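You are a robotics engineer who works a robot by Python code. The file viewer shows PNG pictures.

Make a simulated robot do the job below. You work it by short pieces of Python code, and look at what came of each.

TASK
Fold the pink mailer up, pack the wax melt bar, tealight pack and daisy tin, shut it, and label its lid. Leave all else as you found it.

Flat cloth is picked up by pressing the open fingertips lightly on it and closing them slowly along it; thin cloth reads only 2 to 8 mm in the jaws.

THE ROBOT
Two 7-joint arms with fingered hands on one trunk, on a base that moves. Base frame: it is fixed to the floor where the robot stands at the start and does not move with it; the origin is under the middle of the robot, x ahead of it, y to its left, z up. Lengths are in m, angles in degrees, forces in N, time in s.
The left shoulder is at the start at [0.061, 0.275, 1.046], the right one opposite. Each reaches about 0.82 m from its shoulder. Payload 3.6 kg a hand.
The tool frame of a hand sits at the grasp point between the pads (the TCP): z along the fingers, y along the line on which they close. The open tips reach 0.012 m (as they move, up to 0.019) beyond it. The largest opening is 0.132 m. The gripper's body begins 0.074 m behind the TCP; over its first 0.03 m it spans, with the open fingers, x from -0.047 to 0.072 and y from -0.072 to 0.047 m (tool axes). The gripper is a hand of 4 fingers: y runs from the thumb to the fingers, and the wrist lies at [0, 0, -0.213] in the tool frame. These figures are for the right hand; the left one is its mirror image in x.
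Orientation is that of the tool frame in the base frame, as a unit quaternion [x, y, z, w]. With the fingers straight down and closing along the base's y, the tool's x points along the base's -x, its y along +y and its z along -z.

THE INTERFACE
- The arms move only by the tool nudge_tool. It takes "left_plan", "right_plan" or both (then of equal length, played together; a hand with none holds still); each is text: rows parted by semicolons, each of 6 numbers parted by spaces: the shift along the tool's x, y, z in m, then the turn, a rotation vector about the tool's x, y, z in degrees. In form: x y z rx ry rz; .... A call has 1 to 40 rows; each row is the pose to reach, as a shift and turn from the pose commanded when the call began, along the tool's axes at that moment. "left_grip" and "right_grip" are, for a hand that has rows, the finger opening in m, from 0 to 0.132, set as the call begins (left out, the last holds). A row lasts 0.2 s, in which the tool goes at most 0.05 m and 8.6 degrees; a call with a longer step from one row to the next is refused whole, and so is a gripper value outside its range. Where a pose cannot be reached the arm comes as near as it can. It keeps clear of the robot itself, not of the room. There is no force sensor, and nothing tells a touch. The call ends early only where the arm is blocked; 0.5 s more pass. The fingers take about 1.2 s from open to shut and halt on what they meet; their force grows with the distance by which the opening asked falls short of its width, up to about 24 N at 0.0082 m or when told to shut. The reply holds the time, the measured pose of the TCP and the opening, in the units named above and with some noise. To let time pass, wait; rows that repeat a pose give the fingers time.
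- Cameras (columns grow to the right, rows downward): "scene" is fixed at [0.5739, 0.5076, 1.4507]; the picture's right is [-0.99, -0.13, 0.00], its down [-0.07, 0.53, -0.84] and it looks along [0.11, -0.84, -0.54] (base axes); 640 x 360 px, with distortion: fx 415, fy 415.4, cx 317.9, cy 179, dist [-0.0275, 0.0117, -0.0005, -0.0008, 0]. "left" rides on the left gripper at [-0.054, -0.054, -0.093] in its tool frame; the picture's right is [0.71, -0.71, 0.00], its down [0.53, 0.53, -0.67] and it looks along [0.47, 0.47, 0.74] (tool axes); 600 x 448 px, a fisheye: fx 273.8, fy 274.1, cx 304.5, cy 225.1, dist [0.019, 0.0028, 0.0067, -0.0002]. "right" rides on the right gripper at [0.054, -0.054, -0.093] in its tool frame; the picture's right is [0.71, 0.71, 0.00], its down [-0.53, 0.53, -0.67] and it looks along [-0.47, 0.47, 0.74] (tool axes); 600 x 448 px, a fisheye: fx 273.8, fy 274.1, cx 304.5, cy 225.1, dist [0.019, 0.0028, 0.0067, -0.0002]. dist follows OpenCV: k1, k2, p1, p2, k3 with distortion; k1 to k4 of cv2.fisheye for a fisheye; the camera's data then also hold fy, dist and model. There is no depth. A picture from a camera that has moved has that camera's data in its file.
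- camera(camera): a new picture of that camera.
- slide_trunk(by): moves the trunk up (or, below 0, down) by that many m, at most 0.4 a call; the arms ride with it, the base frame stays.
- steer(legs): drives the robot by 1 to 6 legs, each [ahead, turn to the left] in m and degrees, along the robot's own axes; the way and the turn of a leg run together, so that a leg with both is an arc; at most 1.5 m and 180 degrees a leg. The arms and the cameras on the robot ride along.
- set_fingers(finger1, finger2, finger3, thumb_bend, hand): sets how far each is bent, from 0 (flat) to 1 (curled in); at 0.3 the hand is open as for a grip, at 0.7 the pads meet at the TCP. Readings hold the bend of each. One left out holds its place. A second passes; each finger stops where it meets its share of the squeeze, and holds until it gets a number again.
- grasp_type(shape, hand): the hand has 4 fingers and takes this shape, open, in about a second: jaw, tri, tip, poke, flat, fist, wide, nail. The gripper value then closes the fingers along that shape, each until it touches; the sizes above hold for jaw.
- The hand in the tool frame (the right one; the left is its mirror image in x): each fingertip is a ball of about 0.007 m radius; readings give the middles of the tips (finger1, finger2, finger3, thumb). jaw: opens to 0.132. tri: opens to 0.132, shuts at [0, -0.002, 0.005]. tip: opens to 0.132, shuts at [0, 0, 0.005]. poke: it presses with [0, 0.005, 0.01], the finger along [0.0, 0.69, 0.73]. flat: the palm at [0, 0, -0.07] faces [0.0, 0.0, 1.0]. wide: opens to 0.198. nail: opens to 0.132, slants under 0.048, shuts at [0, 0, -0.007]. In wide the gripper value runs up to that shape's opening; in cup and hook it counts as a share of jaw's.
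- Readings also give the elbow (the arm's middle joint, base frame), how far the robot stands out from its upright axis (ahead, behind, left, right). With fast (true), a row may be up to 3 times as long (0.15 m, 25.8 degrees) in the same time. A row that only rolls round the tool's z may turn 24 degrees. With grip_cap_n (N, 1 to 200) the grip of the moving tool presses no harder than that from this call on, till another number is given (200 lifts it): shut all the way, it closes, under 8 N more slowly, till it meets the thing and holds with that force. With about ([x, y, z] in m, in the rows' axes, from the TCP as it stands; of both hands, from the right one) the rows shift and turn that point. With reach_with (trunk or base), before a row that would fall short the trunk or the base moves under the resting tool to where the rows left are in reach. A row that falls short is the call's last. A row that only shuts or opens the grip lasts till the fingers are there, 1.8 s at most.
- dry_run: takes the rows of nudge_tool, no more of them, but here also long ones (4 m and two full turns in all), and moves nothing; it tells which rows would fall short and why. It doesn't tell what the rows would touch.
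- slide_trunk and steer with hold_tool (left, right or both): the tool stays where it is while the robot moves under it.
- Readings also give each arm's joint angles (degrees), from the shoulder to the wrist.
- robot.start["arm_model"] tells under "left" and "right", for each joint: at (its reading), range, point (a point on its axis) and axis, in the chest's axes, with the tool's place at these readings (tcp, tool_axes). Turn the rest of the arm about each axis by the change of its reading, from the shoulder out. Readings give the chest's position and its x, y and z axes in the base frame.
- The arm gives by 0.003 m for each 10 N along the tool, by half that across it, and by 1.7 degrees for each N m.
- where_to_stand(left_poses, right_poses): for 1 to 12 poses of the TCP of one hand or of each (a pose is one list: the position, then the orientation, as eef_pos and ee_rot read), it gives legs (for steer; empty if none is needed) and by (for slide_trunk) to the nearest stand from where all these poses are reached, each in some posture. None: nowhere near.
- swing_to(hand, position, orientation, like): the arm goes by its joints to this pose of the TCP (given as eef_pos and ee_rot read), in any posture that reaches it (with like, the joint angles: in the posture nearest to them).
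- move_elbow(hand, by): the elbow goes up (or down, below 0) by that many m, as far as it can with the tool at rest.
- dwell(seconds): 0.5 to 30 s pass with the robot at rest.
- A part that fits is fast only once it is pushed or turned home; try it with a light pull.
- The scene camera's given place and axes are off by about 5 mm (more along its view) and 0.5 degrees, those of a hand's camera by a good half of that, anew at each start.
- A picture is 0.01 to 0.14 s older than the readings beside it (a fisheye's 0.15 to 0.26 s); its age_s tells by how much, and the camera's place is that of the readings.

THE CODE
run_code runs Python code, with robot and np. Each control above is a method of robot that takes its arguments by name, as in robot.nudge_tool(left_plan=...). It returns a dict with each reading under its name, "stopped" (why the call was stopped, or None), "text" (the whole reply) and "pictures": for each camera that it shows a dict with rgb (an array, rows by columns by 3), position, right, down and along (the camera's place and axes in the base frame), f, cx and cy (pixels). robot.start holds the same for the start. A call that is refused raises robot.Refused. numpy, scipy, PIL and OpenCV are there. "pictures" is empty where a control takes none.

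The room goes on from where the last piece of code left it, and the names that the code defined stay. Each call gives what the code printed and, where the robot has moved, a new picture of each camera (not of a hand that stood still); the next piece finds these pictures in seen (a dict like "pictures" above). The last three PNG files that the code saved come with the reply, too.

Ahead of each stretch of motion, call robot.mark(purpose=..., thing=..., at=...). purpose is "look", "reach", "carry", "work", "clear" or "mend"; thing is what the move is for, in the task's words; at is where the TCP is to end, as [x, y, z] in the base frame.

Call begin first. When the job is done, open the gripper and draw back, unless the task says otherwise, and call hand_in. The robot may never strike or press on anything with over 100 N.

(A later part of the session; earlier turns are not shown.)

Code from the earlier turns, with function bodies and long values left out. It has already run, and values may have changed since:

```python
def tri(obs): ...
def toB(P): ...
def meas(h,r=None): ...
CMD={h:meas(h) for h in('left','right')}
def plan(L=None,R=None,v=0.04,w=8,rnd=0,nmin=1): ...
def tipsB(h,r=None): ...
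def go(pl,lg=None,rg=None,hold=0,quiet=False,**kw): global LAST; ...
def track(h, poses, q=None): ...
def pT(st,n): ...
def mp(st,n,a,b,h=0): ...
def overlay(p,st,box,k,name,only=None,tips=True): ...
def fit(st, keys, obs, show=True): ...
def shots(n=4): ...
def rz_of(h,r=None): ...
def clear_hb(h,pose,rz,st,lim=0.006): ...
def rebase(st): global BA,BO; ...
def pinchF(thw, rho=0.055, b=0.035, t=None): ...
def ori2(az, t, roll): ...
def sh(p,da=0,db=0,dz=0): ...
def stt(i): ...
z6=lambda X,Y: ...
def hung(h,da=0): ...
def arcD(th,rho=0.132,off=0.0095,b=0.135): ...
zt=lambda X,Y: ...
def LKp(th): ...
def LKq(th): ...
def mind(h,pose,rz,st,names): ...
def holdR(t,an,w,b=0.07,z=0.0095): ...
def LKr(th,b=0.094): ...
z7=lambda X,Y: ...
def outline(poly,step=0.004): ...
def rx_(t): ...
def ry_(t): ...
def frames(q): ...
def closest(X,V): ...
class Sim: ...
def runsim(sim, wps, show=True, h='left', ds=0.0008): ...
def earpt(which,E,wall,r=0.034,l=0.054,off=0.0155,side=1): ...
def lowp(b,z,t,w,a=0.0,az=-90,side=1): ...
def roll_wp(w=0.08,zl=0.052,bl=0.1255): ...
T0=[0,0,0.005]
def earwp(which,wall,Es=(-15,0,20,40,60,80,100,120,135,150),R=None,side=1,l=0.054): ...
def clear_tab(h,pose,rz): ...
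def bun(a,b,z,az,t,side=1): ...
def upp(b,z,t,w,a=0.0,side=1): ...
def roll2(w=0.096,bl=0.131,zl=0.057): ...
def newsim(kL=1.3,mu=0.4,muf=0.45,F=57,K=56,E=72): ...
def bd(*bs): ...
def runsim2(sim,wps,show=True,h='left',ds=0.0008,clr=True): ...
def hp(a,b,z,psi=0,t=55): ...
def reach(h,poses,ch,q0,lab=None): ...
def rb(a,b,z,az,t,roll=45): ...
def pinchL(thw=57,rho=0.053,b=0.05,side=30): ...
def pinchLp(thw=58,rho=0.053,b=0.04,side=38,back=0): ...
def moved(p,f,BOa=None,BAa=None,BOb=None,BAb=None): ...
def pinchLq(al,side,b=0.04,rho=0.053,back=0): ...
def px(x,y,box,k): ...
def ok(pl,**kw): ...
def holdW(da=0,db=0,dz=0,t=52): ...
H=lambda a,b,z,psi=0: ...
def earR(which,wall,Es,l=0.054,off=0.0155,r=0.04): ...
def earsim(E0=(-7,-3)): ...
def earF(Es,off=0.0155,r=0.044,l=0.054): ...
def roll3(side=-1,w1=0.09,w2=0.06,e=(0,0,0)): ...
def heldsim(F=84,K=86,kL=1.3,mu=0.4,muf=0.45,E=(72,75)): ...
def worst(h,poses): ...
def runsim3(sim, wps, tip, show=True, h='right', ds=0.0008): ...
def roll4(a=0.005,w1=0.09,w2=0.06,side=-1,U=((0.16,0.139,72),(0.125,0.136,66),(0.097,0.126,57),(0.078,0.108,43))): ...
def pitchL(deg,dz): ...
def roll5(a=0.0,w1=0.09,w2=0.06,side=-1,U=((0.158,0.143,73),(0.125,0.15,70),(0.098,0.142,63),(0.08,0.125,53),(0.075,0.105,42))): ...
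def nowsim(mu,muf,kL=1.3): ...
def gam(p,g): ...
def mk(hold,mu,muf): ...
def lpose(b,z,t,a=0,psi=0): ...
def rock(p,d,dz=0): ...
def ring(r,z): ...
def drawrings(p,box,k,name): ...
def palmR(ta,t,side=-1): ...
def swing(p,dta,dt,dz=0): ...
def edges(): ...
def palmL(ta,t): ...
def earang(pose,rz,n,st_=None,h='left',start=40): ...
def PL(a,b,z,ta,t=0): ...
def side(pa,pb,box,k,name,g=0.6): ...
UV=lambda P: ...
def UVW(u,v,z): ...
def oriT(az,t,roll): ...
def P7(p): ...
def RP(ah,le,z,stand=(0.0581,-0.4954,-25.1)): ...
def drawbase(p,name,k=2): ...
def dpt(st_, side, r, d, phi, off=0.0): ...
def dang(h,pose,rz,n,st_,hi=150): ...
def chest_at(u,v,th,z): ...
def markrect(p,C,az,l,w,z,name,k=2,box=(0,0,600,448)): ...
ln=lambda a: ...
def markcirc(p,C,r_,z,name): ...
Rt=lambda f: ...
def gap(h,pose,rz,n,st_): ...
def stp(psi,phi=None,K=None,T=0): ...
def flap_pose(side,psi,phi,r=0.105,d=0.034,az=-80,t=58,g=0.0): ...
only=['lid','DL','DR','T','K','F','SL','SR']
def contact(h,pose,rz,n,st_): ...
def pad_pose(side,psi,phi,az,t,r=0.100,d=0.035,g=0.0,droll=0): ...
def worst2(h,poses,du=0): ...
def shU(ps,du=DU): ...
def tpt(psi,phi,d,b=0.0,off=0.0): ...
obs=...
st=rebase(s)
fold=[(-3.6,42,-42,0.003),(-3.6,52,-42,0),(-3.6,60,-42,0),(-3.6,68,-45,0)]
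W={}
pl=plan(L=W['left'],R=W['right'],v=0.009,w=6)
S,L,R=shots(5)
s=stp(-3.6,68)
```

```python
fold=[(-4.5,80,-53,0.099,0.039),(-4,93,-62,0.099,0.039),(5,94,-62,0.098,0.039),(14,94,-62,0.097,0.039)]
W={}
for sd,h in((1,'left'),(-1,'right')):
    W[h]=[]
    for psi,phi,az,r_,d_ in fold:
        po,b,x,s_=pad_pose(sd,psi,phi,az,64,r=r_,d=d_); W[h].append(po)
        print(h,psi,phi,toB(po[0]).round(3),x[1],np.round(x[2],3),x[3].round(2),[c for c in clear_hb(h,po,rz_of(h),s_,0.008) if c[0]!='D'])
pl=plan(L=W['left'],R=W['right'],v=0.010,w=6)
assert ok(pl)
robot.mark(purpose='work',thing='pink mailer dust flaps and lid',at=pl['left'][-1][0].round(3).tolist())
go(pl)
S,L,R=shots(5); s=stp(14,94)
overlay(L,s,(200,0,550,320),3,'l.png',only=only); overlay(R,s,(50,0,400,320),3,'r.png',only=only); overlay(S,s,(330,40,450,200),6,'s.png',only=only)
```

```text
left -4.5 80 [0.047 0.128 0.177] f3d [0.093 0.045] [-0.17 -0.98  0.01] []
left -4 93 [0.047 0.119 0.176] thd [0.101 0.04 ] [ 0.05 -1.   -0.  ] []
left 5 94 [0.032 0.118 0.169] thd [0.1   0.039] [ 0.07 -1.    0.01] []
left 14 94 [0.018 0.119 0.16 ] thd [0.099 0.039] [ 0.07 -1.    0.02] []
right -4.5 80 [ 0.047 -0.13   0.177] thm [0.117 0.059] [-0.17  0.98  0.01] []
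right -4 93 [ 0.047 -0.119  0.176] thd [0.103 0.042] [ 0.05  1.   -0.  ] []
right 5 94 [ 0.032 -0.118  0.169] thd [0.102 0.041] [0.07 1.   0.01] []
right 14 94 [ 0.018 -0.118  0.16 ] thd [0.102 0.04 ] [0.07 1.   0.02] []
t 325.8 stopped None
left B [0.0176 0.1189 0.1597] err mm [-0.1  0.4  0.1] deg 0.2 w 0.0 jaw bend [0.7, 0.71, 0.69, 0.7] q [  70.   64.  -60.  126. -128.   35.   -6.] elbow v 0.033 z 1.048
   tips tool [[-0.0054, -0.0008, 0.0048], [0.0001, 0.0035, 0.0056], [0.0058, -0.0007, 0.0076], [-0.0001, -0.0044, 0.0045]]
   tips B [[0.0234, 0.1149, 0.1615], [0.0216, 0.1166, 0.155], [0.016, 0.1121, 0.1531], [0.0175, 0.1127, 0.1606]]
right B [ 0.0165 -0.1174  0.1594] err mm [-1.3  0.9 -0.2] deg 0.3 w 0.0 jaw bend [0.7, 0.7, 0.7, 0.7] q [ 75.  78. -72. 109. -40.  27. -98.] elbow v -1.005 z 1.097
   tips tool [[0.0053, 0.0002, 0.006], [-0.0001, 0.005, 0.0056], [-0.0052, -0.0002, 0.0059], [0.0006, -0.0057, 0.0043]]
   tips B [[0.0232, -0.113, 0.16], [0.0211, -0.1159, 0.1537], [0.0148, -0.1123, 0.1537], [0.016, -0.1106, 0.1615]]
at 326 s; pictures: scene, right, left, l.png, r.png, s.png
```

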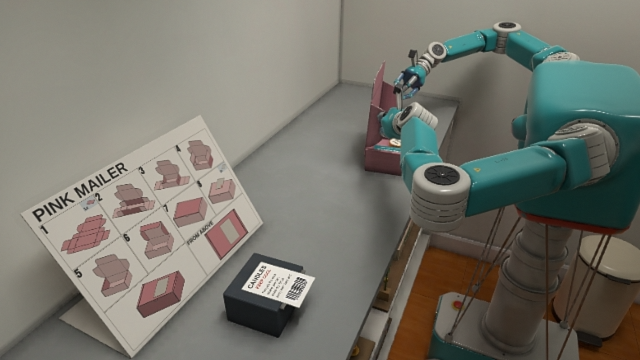

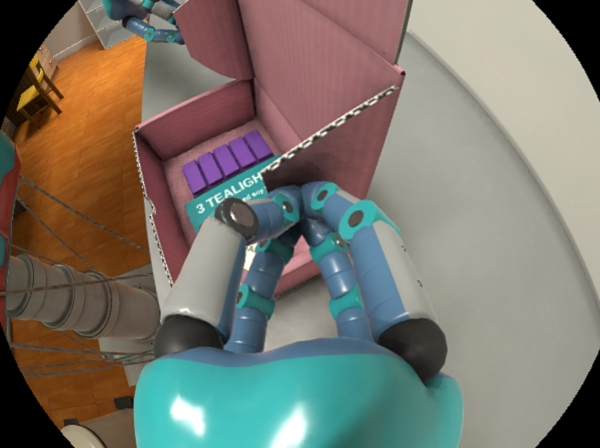

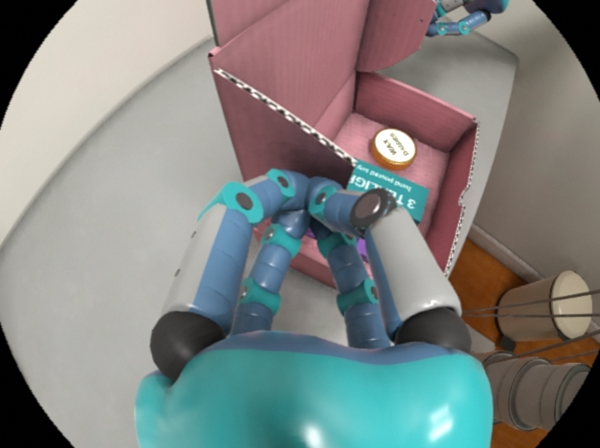

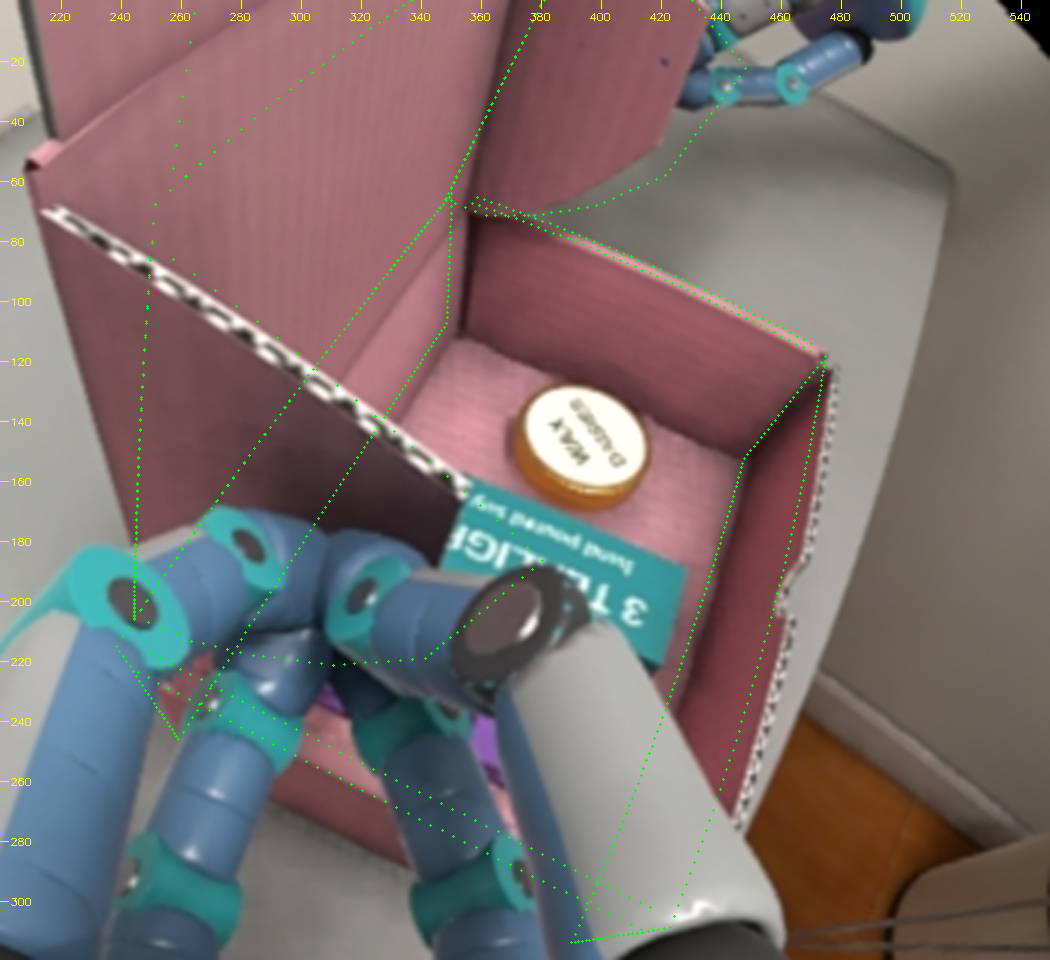

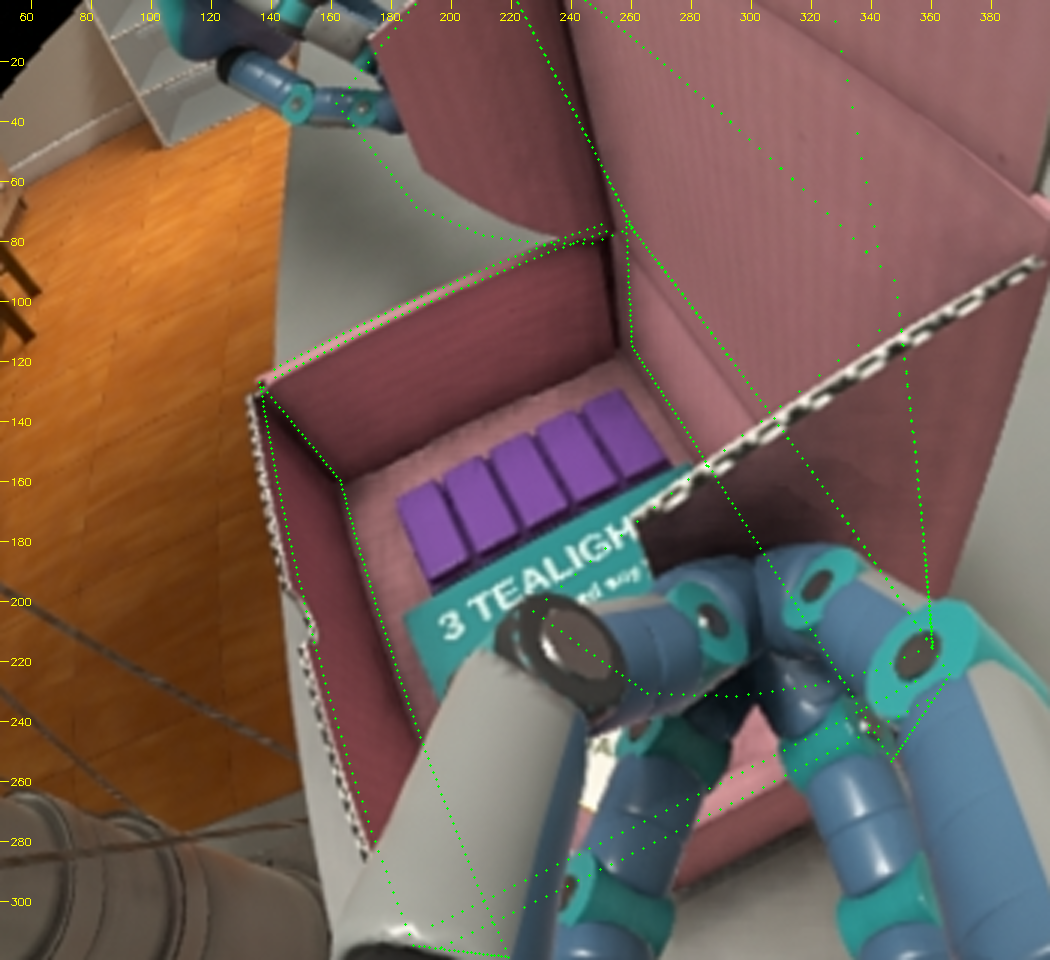

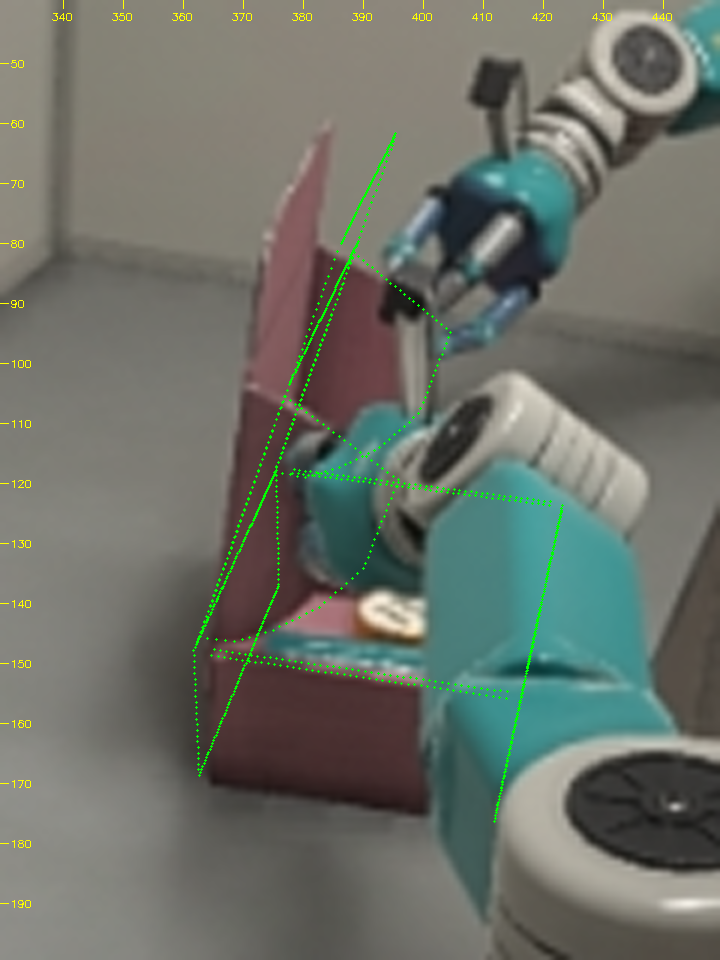

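```python
obs=[(L,'lid',0.2895,0.104,(211,54)),(L,'lid',0.283,0.104,(215,69)),(L,'DL',0.2613,0.167,(355,163)),(L,'F',-0.1453,-0.1128,(477,124)),(L,'base',0.0735,-0.1095,(353,113)),(L,'DR',0.212,-0.167,(420,48)),
(R,'lid',0.283,-0.104,(396,87)),(R,'DR',0.2613,-0.167,(261,172)),(R,'F',-0.1453,0.1128,(134,133)),(R,'DL',0.2613,0.167,(174,12)),(R,'DL',0.212,0.167,(191,56)),(R,'base',0.0735,0.1095,(255,117)),
(S,'base',0.0742,0.1155,(364.5,170)),(S,'lid',0.2895,0.104,(371,103.5))]
s=fit({**stp(3,92),'a':-0.005},['a','b','yaw','lid','DL','DR','K','F'],obs)
print('psi',s['K']+s['lid']-90)
for h,n in(('left','DL'),('right','DR')):
    print(h,contact(h,meas(h),rz_of(h),n,s)); R_,t=pT(s,n); print(np.round((tipsB(h)-t)@R_-[0.1453,0.104*(1 if n=='DL' else -1),0],4))
overlay(L,s,(200,0,550,320),3,'l.png',only=only); overlay(R,s,(50,0,400,320),3,'r.png',only=only); overlay(S,s,(330,40,450,200),6,'s.png',only=only)
```

```text
{'a': -0.009, 'b': -0.0016, 'yaw': 1.1, 'lid': 17.4, 'DL': 90.1, 'DR': 95.0, 'K': 77.8, 'F': 89.3} res [2.7 4.5 0.7 5.8 2.5 5.3 0.8 3.6 3.6 6.3 2.  3.2 1.7 1.6]
psi 5.17269156479766
left (np.float64(-0.0005585675985449962), 'f3d', (np.float64(0.086), np.float64(0.054)), array([ 2.08192653e-02, -9.99783251e-01,  9.36861456e-05]))
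[[ 0.0946  0.0462 -0.0119]
 [ 0.0882  0.0485 -0.0136]
 [ 0.0869  0.0543 -0.0093]
 [ 0.0942  0.0522 -0.0098]]
right (np.float64(0.00013227334361254057), 'thd', (np.float64(0.095), np.float64(0.058)), array([0.06648602, 0.99775683, 0.00780459]))
[[ 0.0935 -0.0501 -0.0124]
 [ 0.0874 -0.0526 -0.0155]
 [ 0.0879 -0.0591 -0.0122]
 [ 0.0957 -0.0573 -0.0104]]
at 326 s; pictures: l.png, r.png, s.png
```

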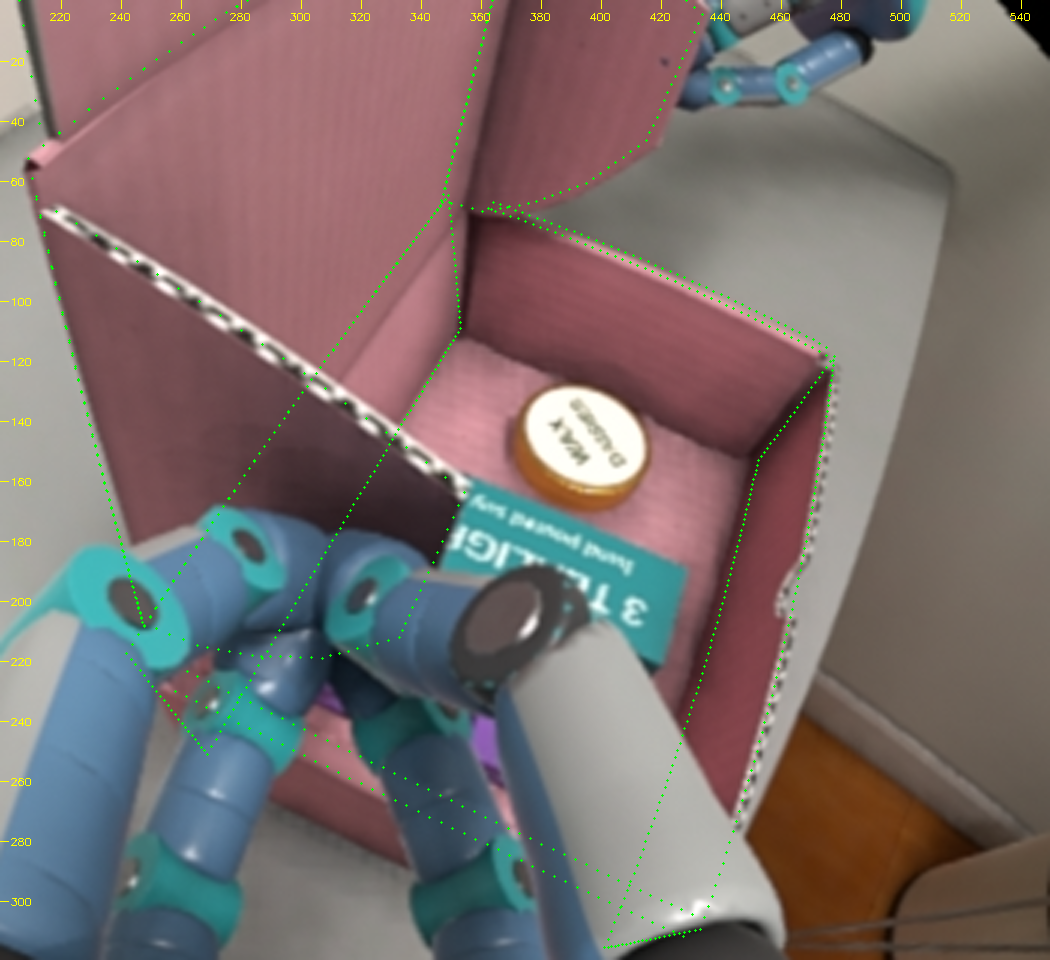

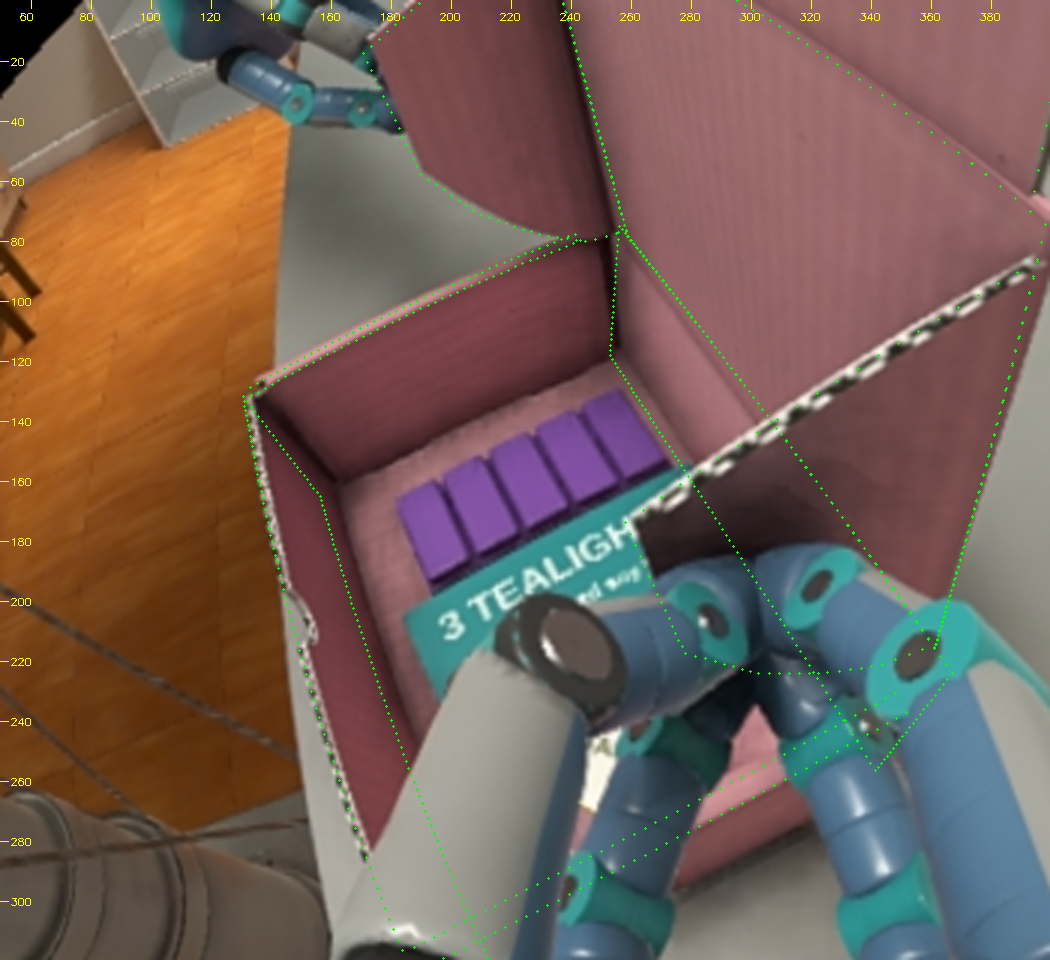

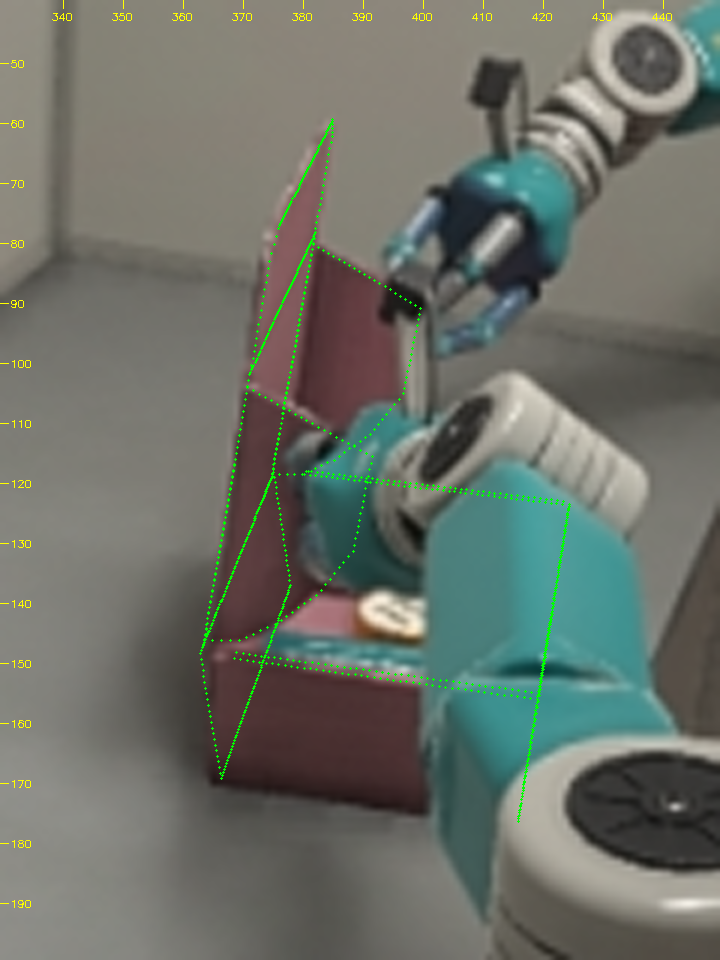

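```python
s=fit({**stp(3,92,K=87.5),'a':-0.005},['a','b','yaw','lid','DL','DR','F'],obs)
print('psi',s['K']+s['lid']-90)
def rel(h,s,pose=None):
    n='DL' if h=='left' else 'DR'; R_,t=pT(s,n); pose=pose or meas(h); X=(toB(pose[0]+pose[1]@T0)-t)@R_
    return np.array([X[0]-0.1453,abs(X[1])-0.104,X[2]])
for h,n in(('left','DL'),('right','DR')): print(h,contact(h,meas(h),rz_of(h),n,s),rel(h,s).round(4))
overlay(L,s,(200,0,550,320),3,'l.png',only=only); overlay(R,s,(50,0,400,320),3,'r.png',only=only); overlay(S,s,(330,40,450,200),6,'s.png',only=only)
Lp_,Rp_,Sp_=L,R,S
```

```text
{'a': 0.0004, 'b': -0.0011, 'yaw': 1.2, 'lid': 6.9, 'DL': 89.0, 'DR': 93.4, 'F': 81.1} res [5.4 6.7 1.9 5.  8.4 4.4 4.1 5.1 3.7 6.3 3.9 4.3 1.5 2.1]
psi 4.386298425647581
left (np.float64(-0.0018378178598891456), 'f3d', (np.float64(0.084), np.float64(0.053)), array([ 0.00447274, -0.99998917, -0.00128581])) [ 0.0885  0.0491 -0.0108]
right (np.float64(-0.0011748251250202574), 'thd', (np.float64(0.093), np.float64(0.057)), array([0.03795083, 0.9992693 , 0.00453801])) [ 0.0886  0.0543 -0.0119]
at 326 s; pictures: l.png, r.png, s.png
```

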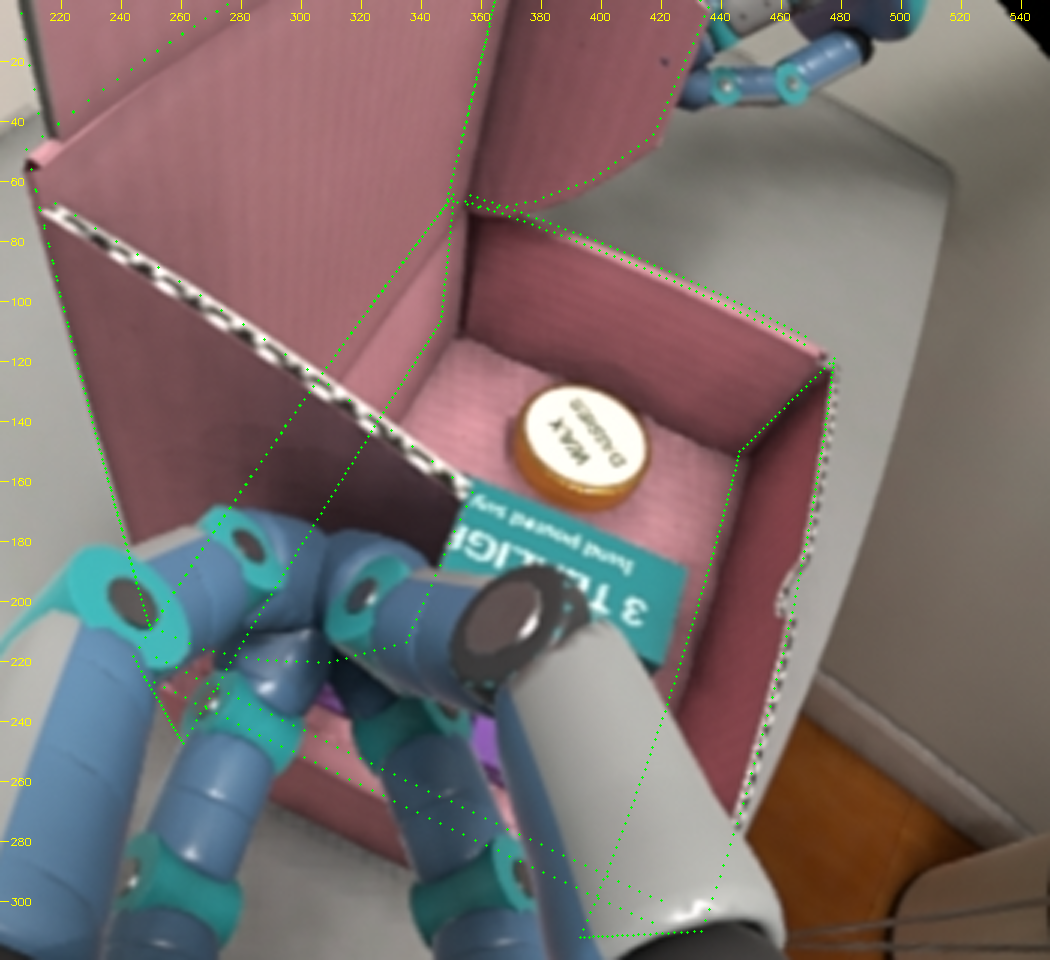

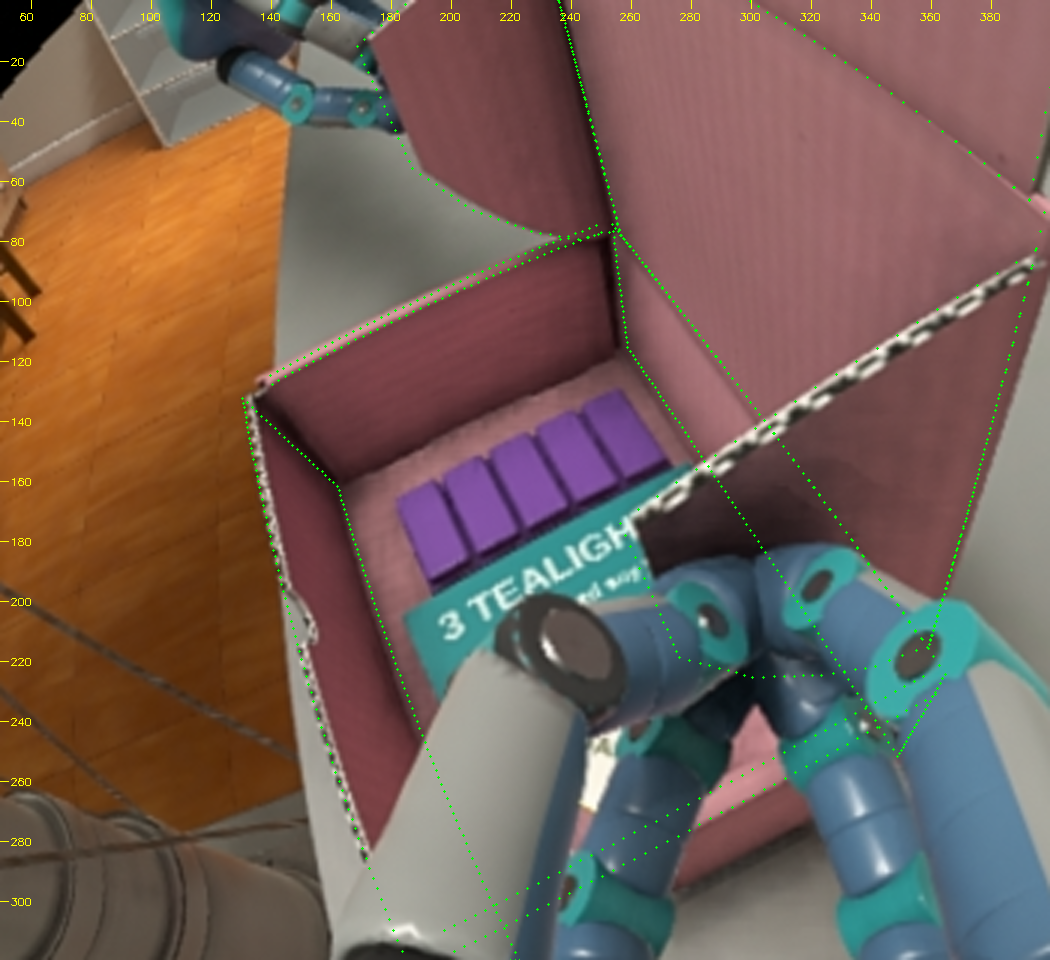

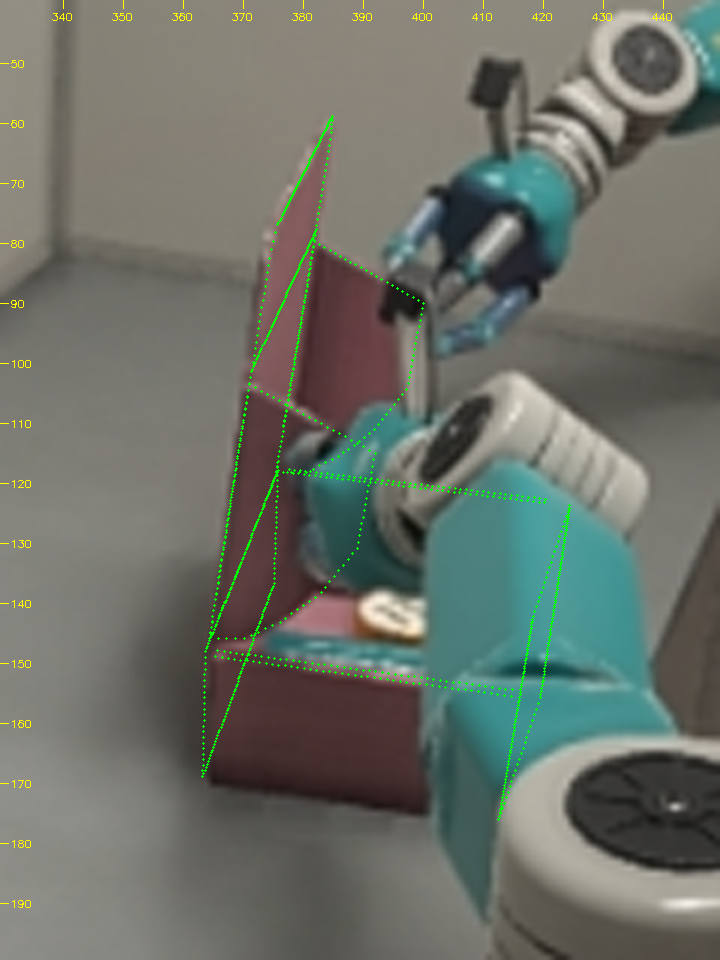

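```python
st=rebase({**st,'a':-0.003,'b':-0.001,'yaw':1.1}); st['K']=85.5
fold=[(-2,53,-38,0.007),(-2,55,-38,0),(-2,61,-38,0),(-2,67,-38,0),(-2,73,-40,0),(-2,80,-45,0),(-2,88,-55,0),(-2,97,-70,0)]
for sd,h in((1,'left'),(-1,'right')):
    ps=[]
    for psi,phi,az,g in fold:
        po,b,x,s_=pad_pose(sd,psi,phi,az,66,r=0.104,d=0.015,g=g); ps.append(po)
        print(h,psi,phi,toB(po[0]).round(3),x[1],np.round(x[2],3),x[3].round(2),[c for c in clear_hb(h,po,rz_of(h),s_,0.008) if c[0]!='D'])
    track(h,ps); print(worst(h,ps)); print(ok({h:ps})); print(toB(CMD[h][0]).round(3))
```

```text
left -2 53 [0.065 0.157 0.179] thm [0.125 0.056] [-0.48 -0.82 -0.33] []
left -2 55 [0.065 0.146 0.179] thm [0.125 0.05 ] [-0.43 -0.82 -0.37] []
left -2 61 [0.065 0.141 0.179] thm [0.125 0.046] [-0.4  -0.88 -0.25] []
left -2 67 [0.065 0.136 0.179] thm [0.125 0.042] [-0.34 -0.93 -0.15] []
left -2 73 [0.065 0.131 0.179] thm [0.125 0.04 ] [-0.27 -0.96 -0.07] []
left -2 80 [0.065 0.126 0.179] thm [0.121 0.033] [-0.17 -0.98  0.01] []
left -2 88 [0.066 0.122 0.179] f3d [0.099 0.018] [-0.03 -1.    0.  ] []
left -2 97 [0.067 0.118 0.179] f3d [0.099 0.017] [ 0.12 -0.99 -0.  ] ['lid-f1d 7']
left end q [ 74.  64. -63. 113. -95.  25. -40.] max err 0.0 0.0 elbow v min -0.001 end 0.025
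[-0.483, -0.486, -0.487, -0.488, -0.487, -0.482, -0.467, -0.441]
True
[0.023 0.119 0.16 ]
right -2 53 [ 0.065 -0.158  0.179] thm [0.126 0.056] [-0.45  0.81 -0.38] []
right -2 55 [ 0.065 -0.147  0.179] thm [0.126 0.05 ] [-0.38  0.8  -0.46] []
right -2 61 [ 0.065 -0.142  0.179] thm [0.126 0.046] [-0.36  0.87 -0.34] []
right -2 67 [ 0.065 -0.137  0.179] thm [0.126 0.043] [-0.31  0.92 -0.24] []
right -2 73 [ 0.065 -0.133  0.179] thm [0.126 0.04 ] [-0.24  0.96 -0.16] []
right -2 80 [ 0.065 -0.127  0.179] thm [0.122 0.034] [-0.17  0.98  0.01] []
right -2 88 [ 0.066 -0.122  0.179] thd [0.108 0.018] [-0.03  1.    0.  ] []
right -2 97 [ 0.067 -0.119  0.179] thd [0.108 0.017] [ 0.12  0.99 -0.  ] ['lid-f1d 7']
right end q [  71.   65.  -59.   88.  -38.   47. -107.] max err 0.0 0.0 elbow v min -0.990 end -0.970
[-1.011, -1.008, -1.006, -1.004, -1.002, -0.999, -0.992, -0.971]
True
[ 0.019 -0.118  0.16 ]
at 326 s; pictures: scene
```

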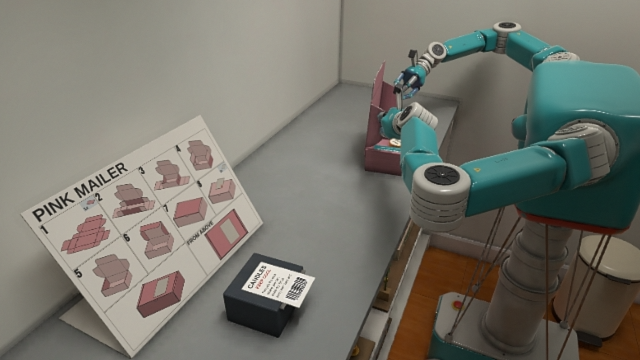

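```python
W={h:[bun(0.032,0.123,0.166,-58,65,sd),bun(0.046,0.148,0.172,-48,66,sd),bun(0.062,0.158,0.177,-38,67,sd)] for sd,h in((1,'left'),(-1,'right'))}
pl=plan(L=W['left'],R=W['right'],v=0.016,w=6)
assert ok(pl)
robot.mark(purpose='mend',thing='pink mailer dust flaps',at=pl['left'][-1][0].round(3).tolist())
go(pl)
S,L,R=shots(5); s=stp(-2,53)
overlay(L,s,(200,0,600,320),3,'l.png',only=only); overlay(R,s,(0,0,400,320),3,'r.png',only=only); overlay(S,s,(330,40,450,200),6,'s.png',only=only)
```

```text
t 327.3 stopped None
left B [0.0583 0.1609 0.1798] err mm [-0.   0.1  0.8] deg 0.2 w 0.0 jaw bend [0.7, 0.71, 0.69, 0.7] q [  65.   61.  -52.  132. -150.   61.   19.] elbow v 0.025 z 1.021
   tips tool [[-0.0054, -0.0008, 0.0048], [0.0001, 0.0035, 0.0056], [0.0058, -0.0007, 0.0076], [-0.0001, -0.0044, 0.0045]]
   tips B [[0.0652, 0.1597, 0.182], [0.0631, 0.1602, 0.1753], [0.0599, 0.1538, 0.1735], [0.0607, 0.1552, 0.181]]
right B [ 0.0591 -0.16    0.1782] err mm [ 0.8  0.8 -0.8] deg 0.1 w 0.0 jaw bend [0.7, 0.7, 0.7, 0.7] q [ 109.   80. -114.  114.  -57.   -3.  -64.] elbow v -0.984 z 1.184
   tips tool [[0.0053, 0.0002, 0.006], [-0.0001, 0.005, 0.0056], [-0.0052, -0.0002, 0.0059], [0.0006, -0.0057, 0.0043]]
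   tips B [[0.067, -0.1588, 0.1792], [0.0642, -0.1604, 0.1727], [0.06, -0.1545, 0.1726], [0.0614, -0.1536, 0.1806]]
at 327 s; pictures: scene, right, left, l.png, r.png, s.png
```

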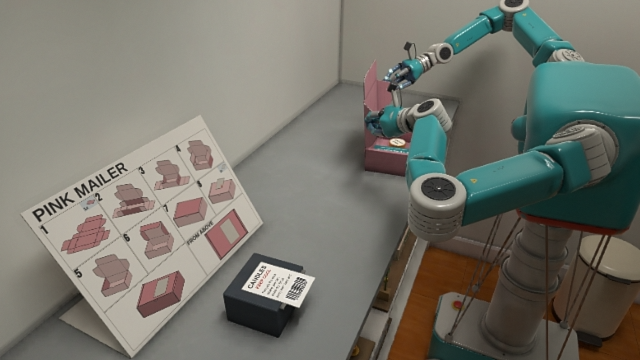

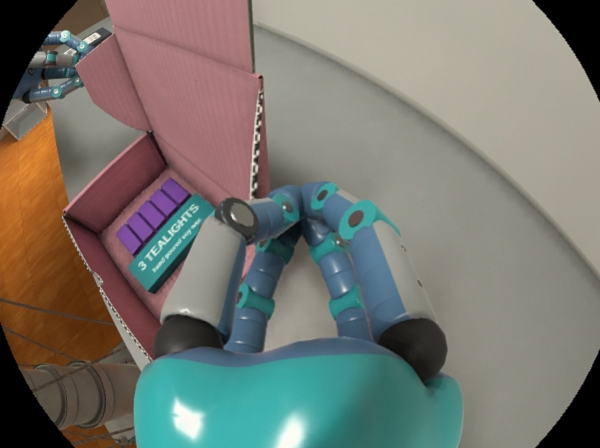

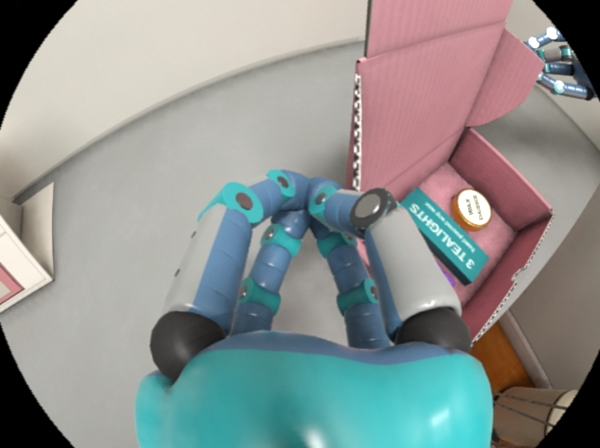

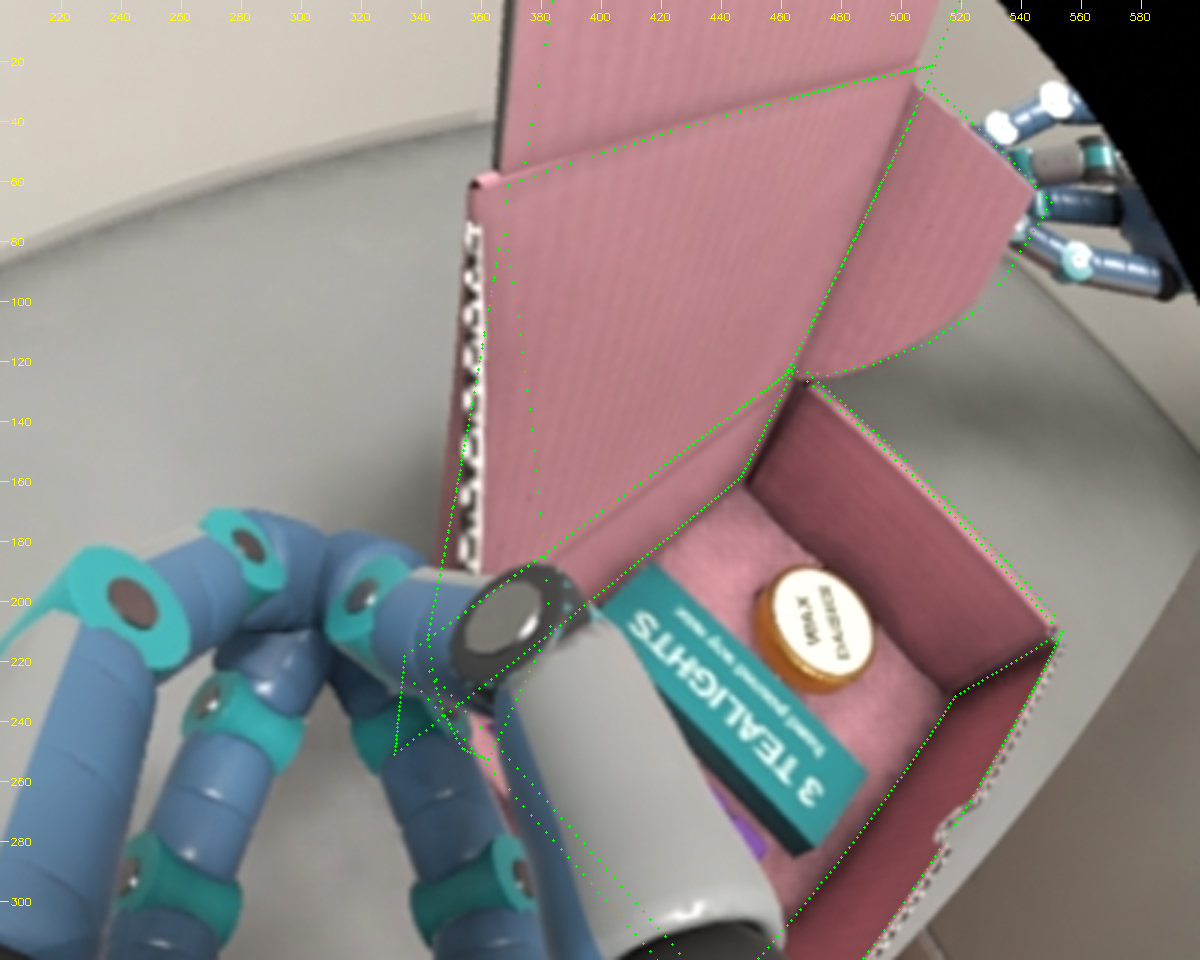

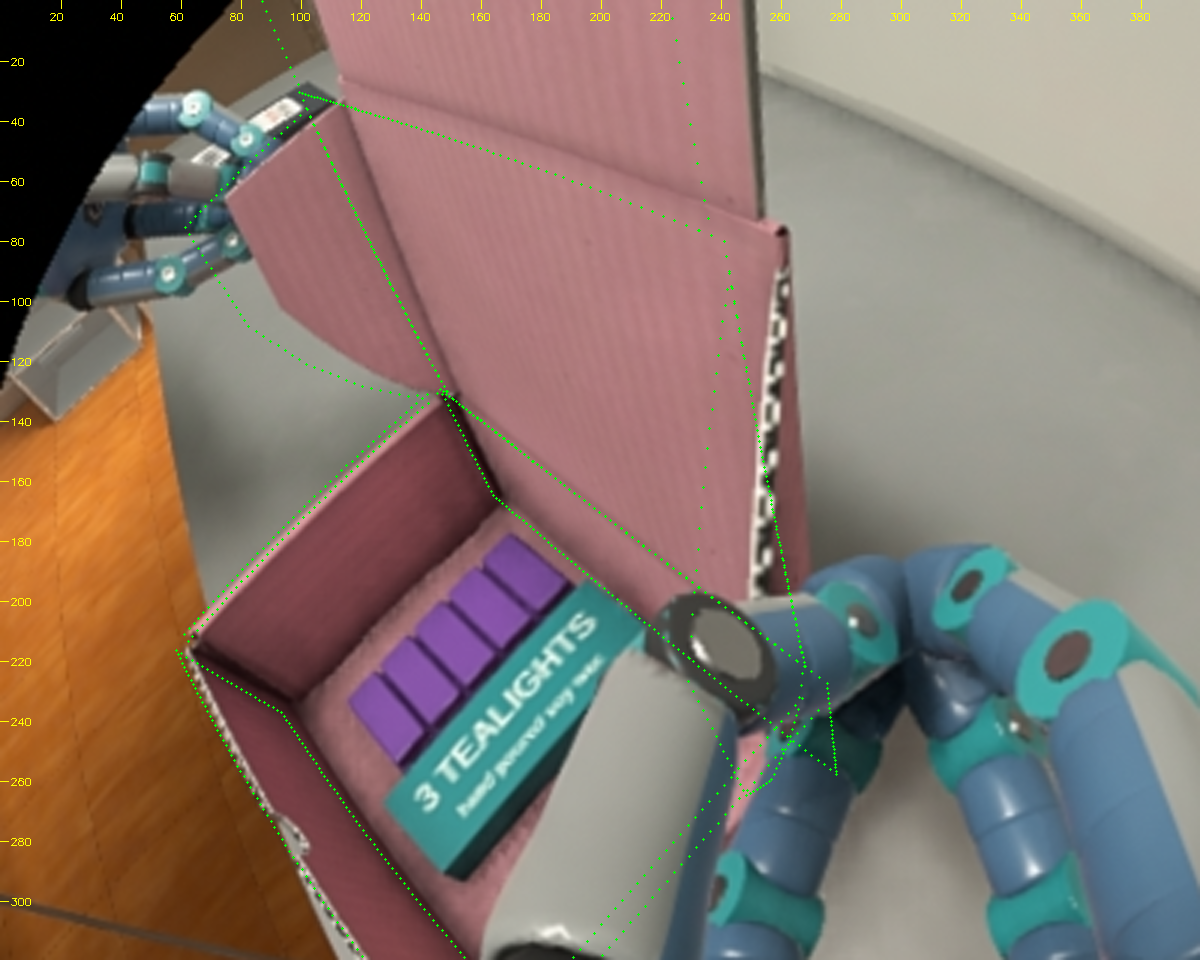

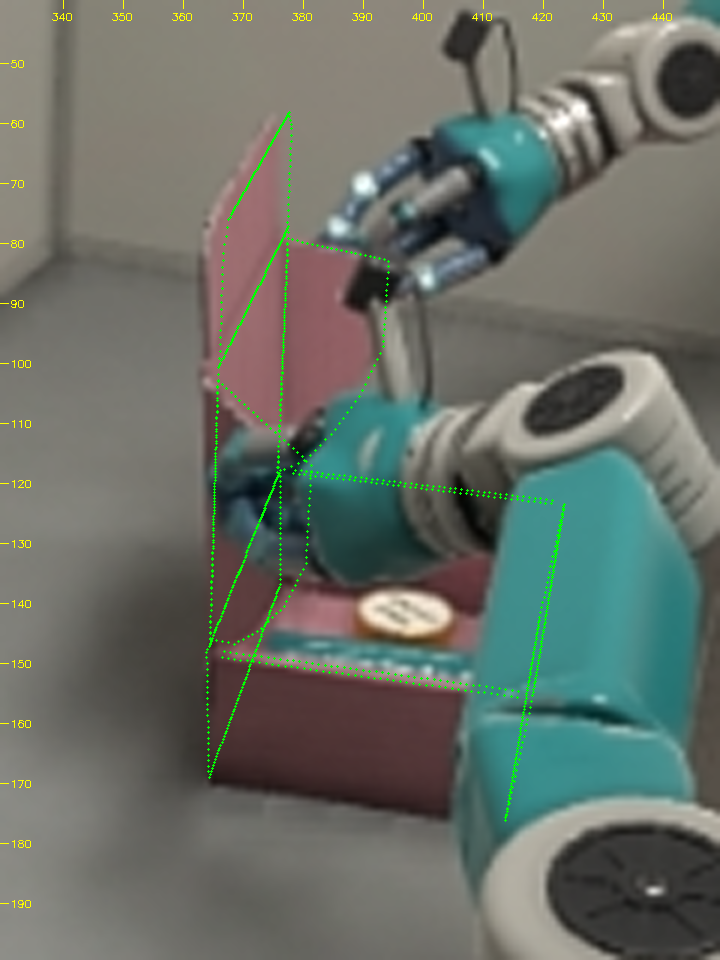

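```python
obs=[(L,'lid',0.2895,0.104,(360,60)),(L,'lid',0.283,0.104,(358,75)),(L,'DL',(0.283,0.104),(0.2613,0.167),(357,189)),(L,'DR',0.2613,-0.167,(544,63)),(L,'lid',0.2895,-0.104,(505,21)),(L,'F',-0.1453,-0.1128,(553,214)),(L,'lid',0.1453,-0.106,(466,126)),
(R,'lid',0.2895,-0.104,(260,76)),(R,'lid',0.283,-0.104,(260,88)),(R,'DR',(0.283,-0.104),(0.2613,-0.167),(254,197)),(R,'DL',0.2613,0.167,(75,65)),(R,'DL',0.212,0.167,(93,102)),(R,'lid',0.2895,0.104,(113,26)),(R,'F',-0.1453,0.1128,(62,216)),(R,'lid',0.1453,0.106,(151,132)),
(S,'base',0.0742,0.1155,(364,170)),(S,'lid',0.2895,0.104,(363.5,101))]
s=fit(stp(-4,48),['a','b','yaw','lid','DL','DR','K'],obs); print('psi',s['K']+s['lid']-90)
for nm,pa,pb in(('lid L',(360,60),(113,26)),('lid R',(505,21),(260,76))): print(nm,tri([(L,pa),(R,pb)]))
print(toB(tri([(L,(360,60)),(R,(113,26))])[0]),toB(tri([(L,(505,21)),(R,(260,76))])[0]),mp(s,'lid',0.2895,0.104),mp(s,'lid',0.2895,-0.104))
```

```text
{'a': -0.0052, 'b': -0.0027, 'yaw': -0.4, 'lid': 8.3, 'DL': 46.2, 'DR': 49.5, 'K': 78.0} res [6.  9.9 1.4 1.9 2.6 4.5 6.4 2.8 1.6 0.3 4.8 3.3 4.2 6.7 2.7 2.  0.8]
psi -3.7128508487312217
lid L (array([ 0.58309118, -0.60388001,  1.01393559]), [0.0023887119995602214, 0.0023887119995601373])
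lid R (array([ 0.54781126, -0.8077204 ,  1.01517644]), [0.0016901417767106774, 0.0016901417767105807])
[0.09601796 0.09910878 0.21293559] [ 0.09258062 -0.10773358  0.21417644] [0.09388962 0.1005892  0.21544706] [ 0.09233611 -0.107405    0.21544706]
at 327 s; pictures: none, as the robot has not moved
```

```python
st=rebase({**st,'a':0.001,'b':-0.003,'yaw':-0.5}); st['K']=84; st['DL']=46; st['DR']=49
fold=[(-3.7,52,-38,0,0.019),(-3.7,60,-38,0,0.017),(-3.7,68,-38,0,0.015),(-3.7,76,-42,0,0.014),(-3.7,86,-53,0,0.014),(-3.7,97,-68,0,0.014)]
W={}
for sd,h in((1,'left'),(-1,'right')):
    W[h]=[]
    for psi,phi,az,g,d_ in fold:
        po,b,x,s_=pad_pose(sd,psi,phi,az,67,r=0.105,d=d_,g=g); W[h].append(po)
        print(h,psi,phi,toB(po[0]).round(3),x[1],np.round(x[2],3),x[3].round(2),[c for c in clear_hb(h,po,rz_of(h),s_,0.008) if c[0]!='D'])
    print(toB(CMD[h][0]).round(3))
pl=plan(L=W['left'],R=W['right'],v=0.009,w=6)
assert ok(pl)
robot.mark(purpose='work',thing='pink mailer dust flaps',at=pl['left'][-1][0].round(3).tolist())
go(pl)
S,L,R=shots(5); s=stp(-3.7,97)
overlay(L,s,(200,0,600,320),3,'l.png',only=only); overlay(R,s,(0,0,400,320),3,'r.png',only=only); overlay(S,s,(330,40,450,200),6,'s.png',only=only)
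```

```text
left -3.7 52 [0.066 0.152 0.181] thm [0.121 0.053] [-0.56 -0.81 -0.15] []
left -3.7 60 [0.068 0.143 0.181] thm [0.125 0.049] [-0.36 -0.86 -0.37] []
left -3.7 68 [0.07  0.136 0.18 ] thm [0.125 0.043] [-0.32 -0.93 -0.16] []
left -3.7 76 [0.071 0.129 0.18 ] thm [0.121 0.034] [-0.24 -0.97  0.02] []
left -3.7 86 [0.072 0.122 0.18 ] f3d [0.1   0.017] [-0.07 -1.    0.  ] []
left -3.7 97 [0.073 0.119 0.18 ] f3d [0.1   0.016] [ 0.12 -0.99 -0.01] ['lid-f1d 7']
[0.056 0.164 0.179]
right -3.7 52 [ 0.066 -0.153  0.181] thm [0.122 0.053] [-0.53  0.81 -0.25] []
right -3.7 60 [ 0.068 -0.144  0.181] thm [0.126 0.049] [-0.32  0.83 -0.46] []
right -3.7 68 [ 0.07  -0.137  0.18 ] thm [0.126 0.043] [-0.29  0.92 -0.26] []
right -3.7 76 [ 0.071 -0.13   0.18 ] thm [0.122 0.034] [-0.24  0.97  0.02] []
right -3.7 86 [ 0.072 -0.122  0.18 ] thd [0.109 0.018] [-0.07  1.    0.  ] []
right -3.7 97 [ 0.073 -0.119  0.18 ] thd [0.109 0.017] [ 0.12  0.99 -0.01] ['lid-f1d 6']
[ 0.059 -0.157  0.179]
t 329.5 stopped None
left B [0.0722 0.1208 0.1797] err mm [-0.5  2.  -0.6] deg 0.5 w 0.0 jaw bend [0.7, 0.71, 0.69, 0.7] q [ 81.  66. -71. 112. -99.  19. -33.] elbow v 0.021 z 1.087
   tips tool [[-0.0054, -0.0008, 0.0048], [0.0001, 0.0035, 0.0056], [0.0058, -0.0007, 0.0076], [-0.0001, -0.0044, 0.0045]]
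   tips B [[0.0776, 0.1164, 0.1819], [0.0761, 0.1179, 0.1752], [0.0701, 0.1139, 0.1734], [0.0715, 0.1147, 0.1809]]
right B [ 0.073  -0.1224  0.1801] err mm [ 0.3 -3.6 -0.2] deg 0.0 w 0.0 jaw bend [0.7, 0.7, 0.7, 0.7] q [  72.   67.  -61.   88.  -36.   45. -108.] elbow v -0.974 z 1.059
   tips tool [[0.0053, 0.0, 0.0055], [-0.0001, 0.005, 0.0056], [-0.0052, -0.0002, 0.0059], [0.0006, -0.0057, 0.0043]]
   tips B [[0.0789, -0.1178, 0.1814], [0.0776, -0.1202, 0.1746], [0.071, -0.1172, 0.1745], [0.0718, -0.1158, 0.1825]]
at 329 s; pictures: scene, right, left, l.png, r.png, s.png
```

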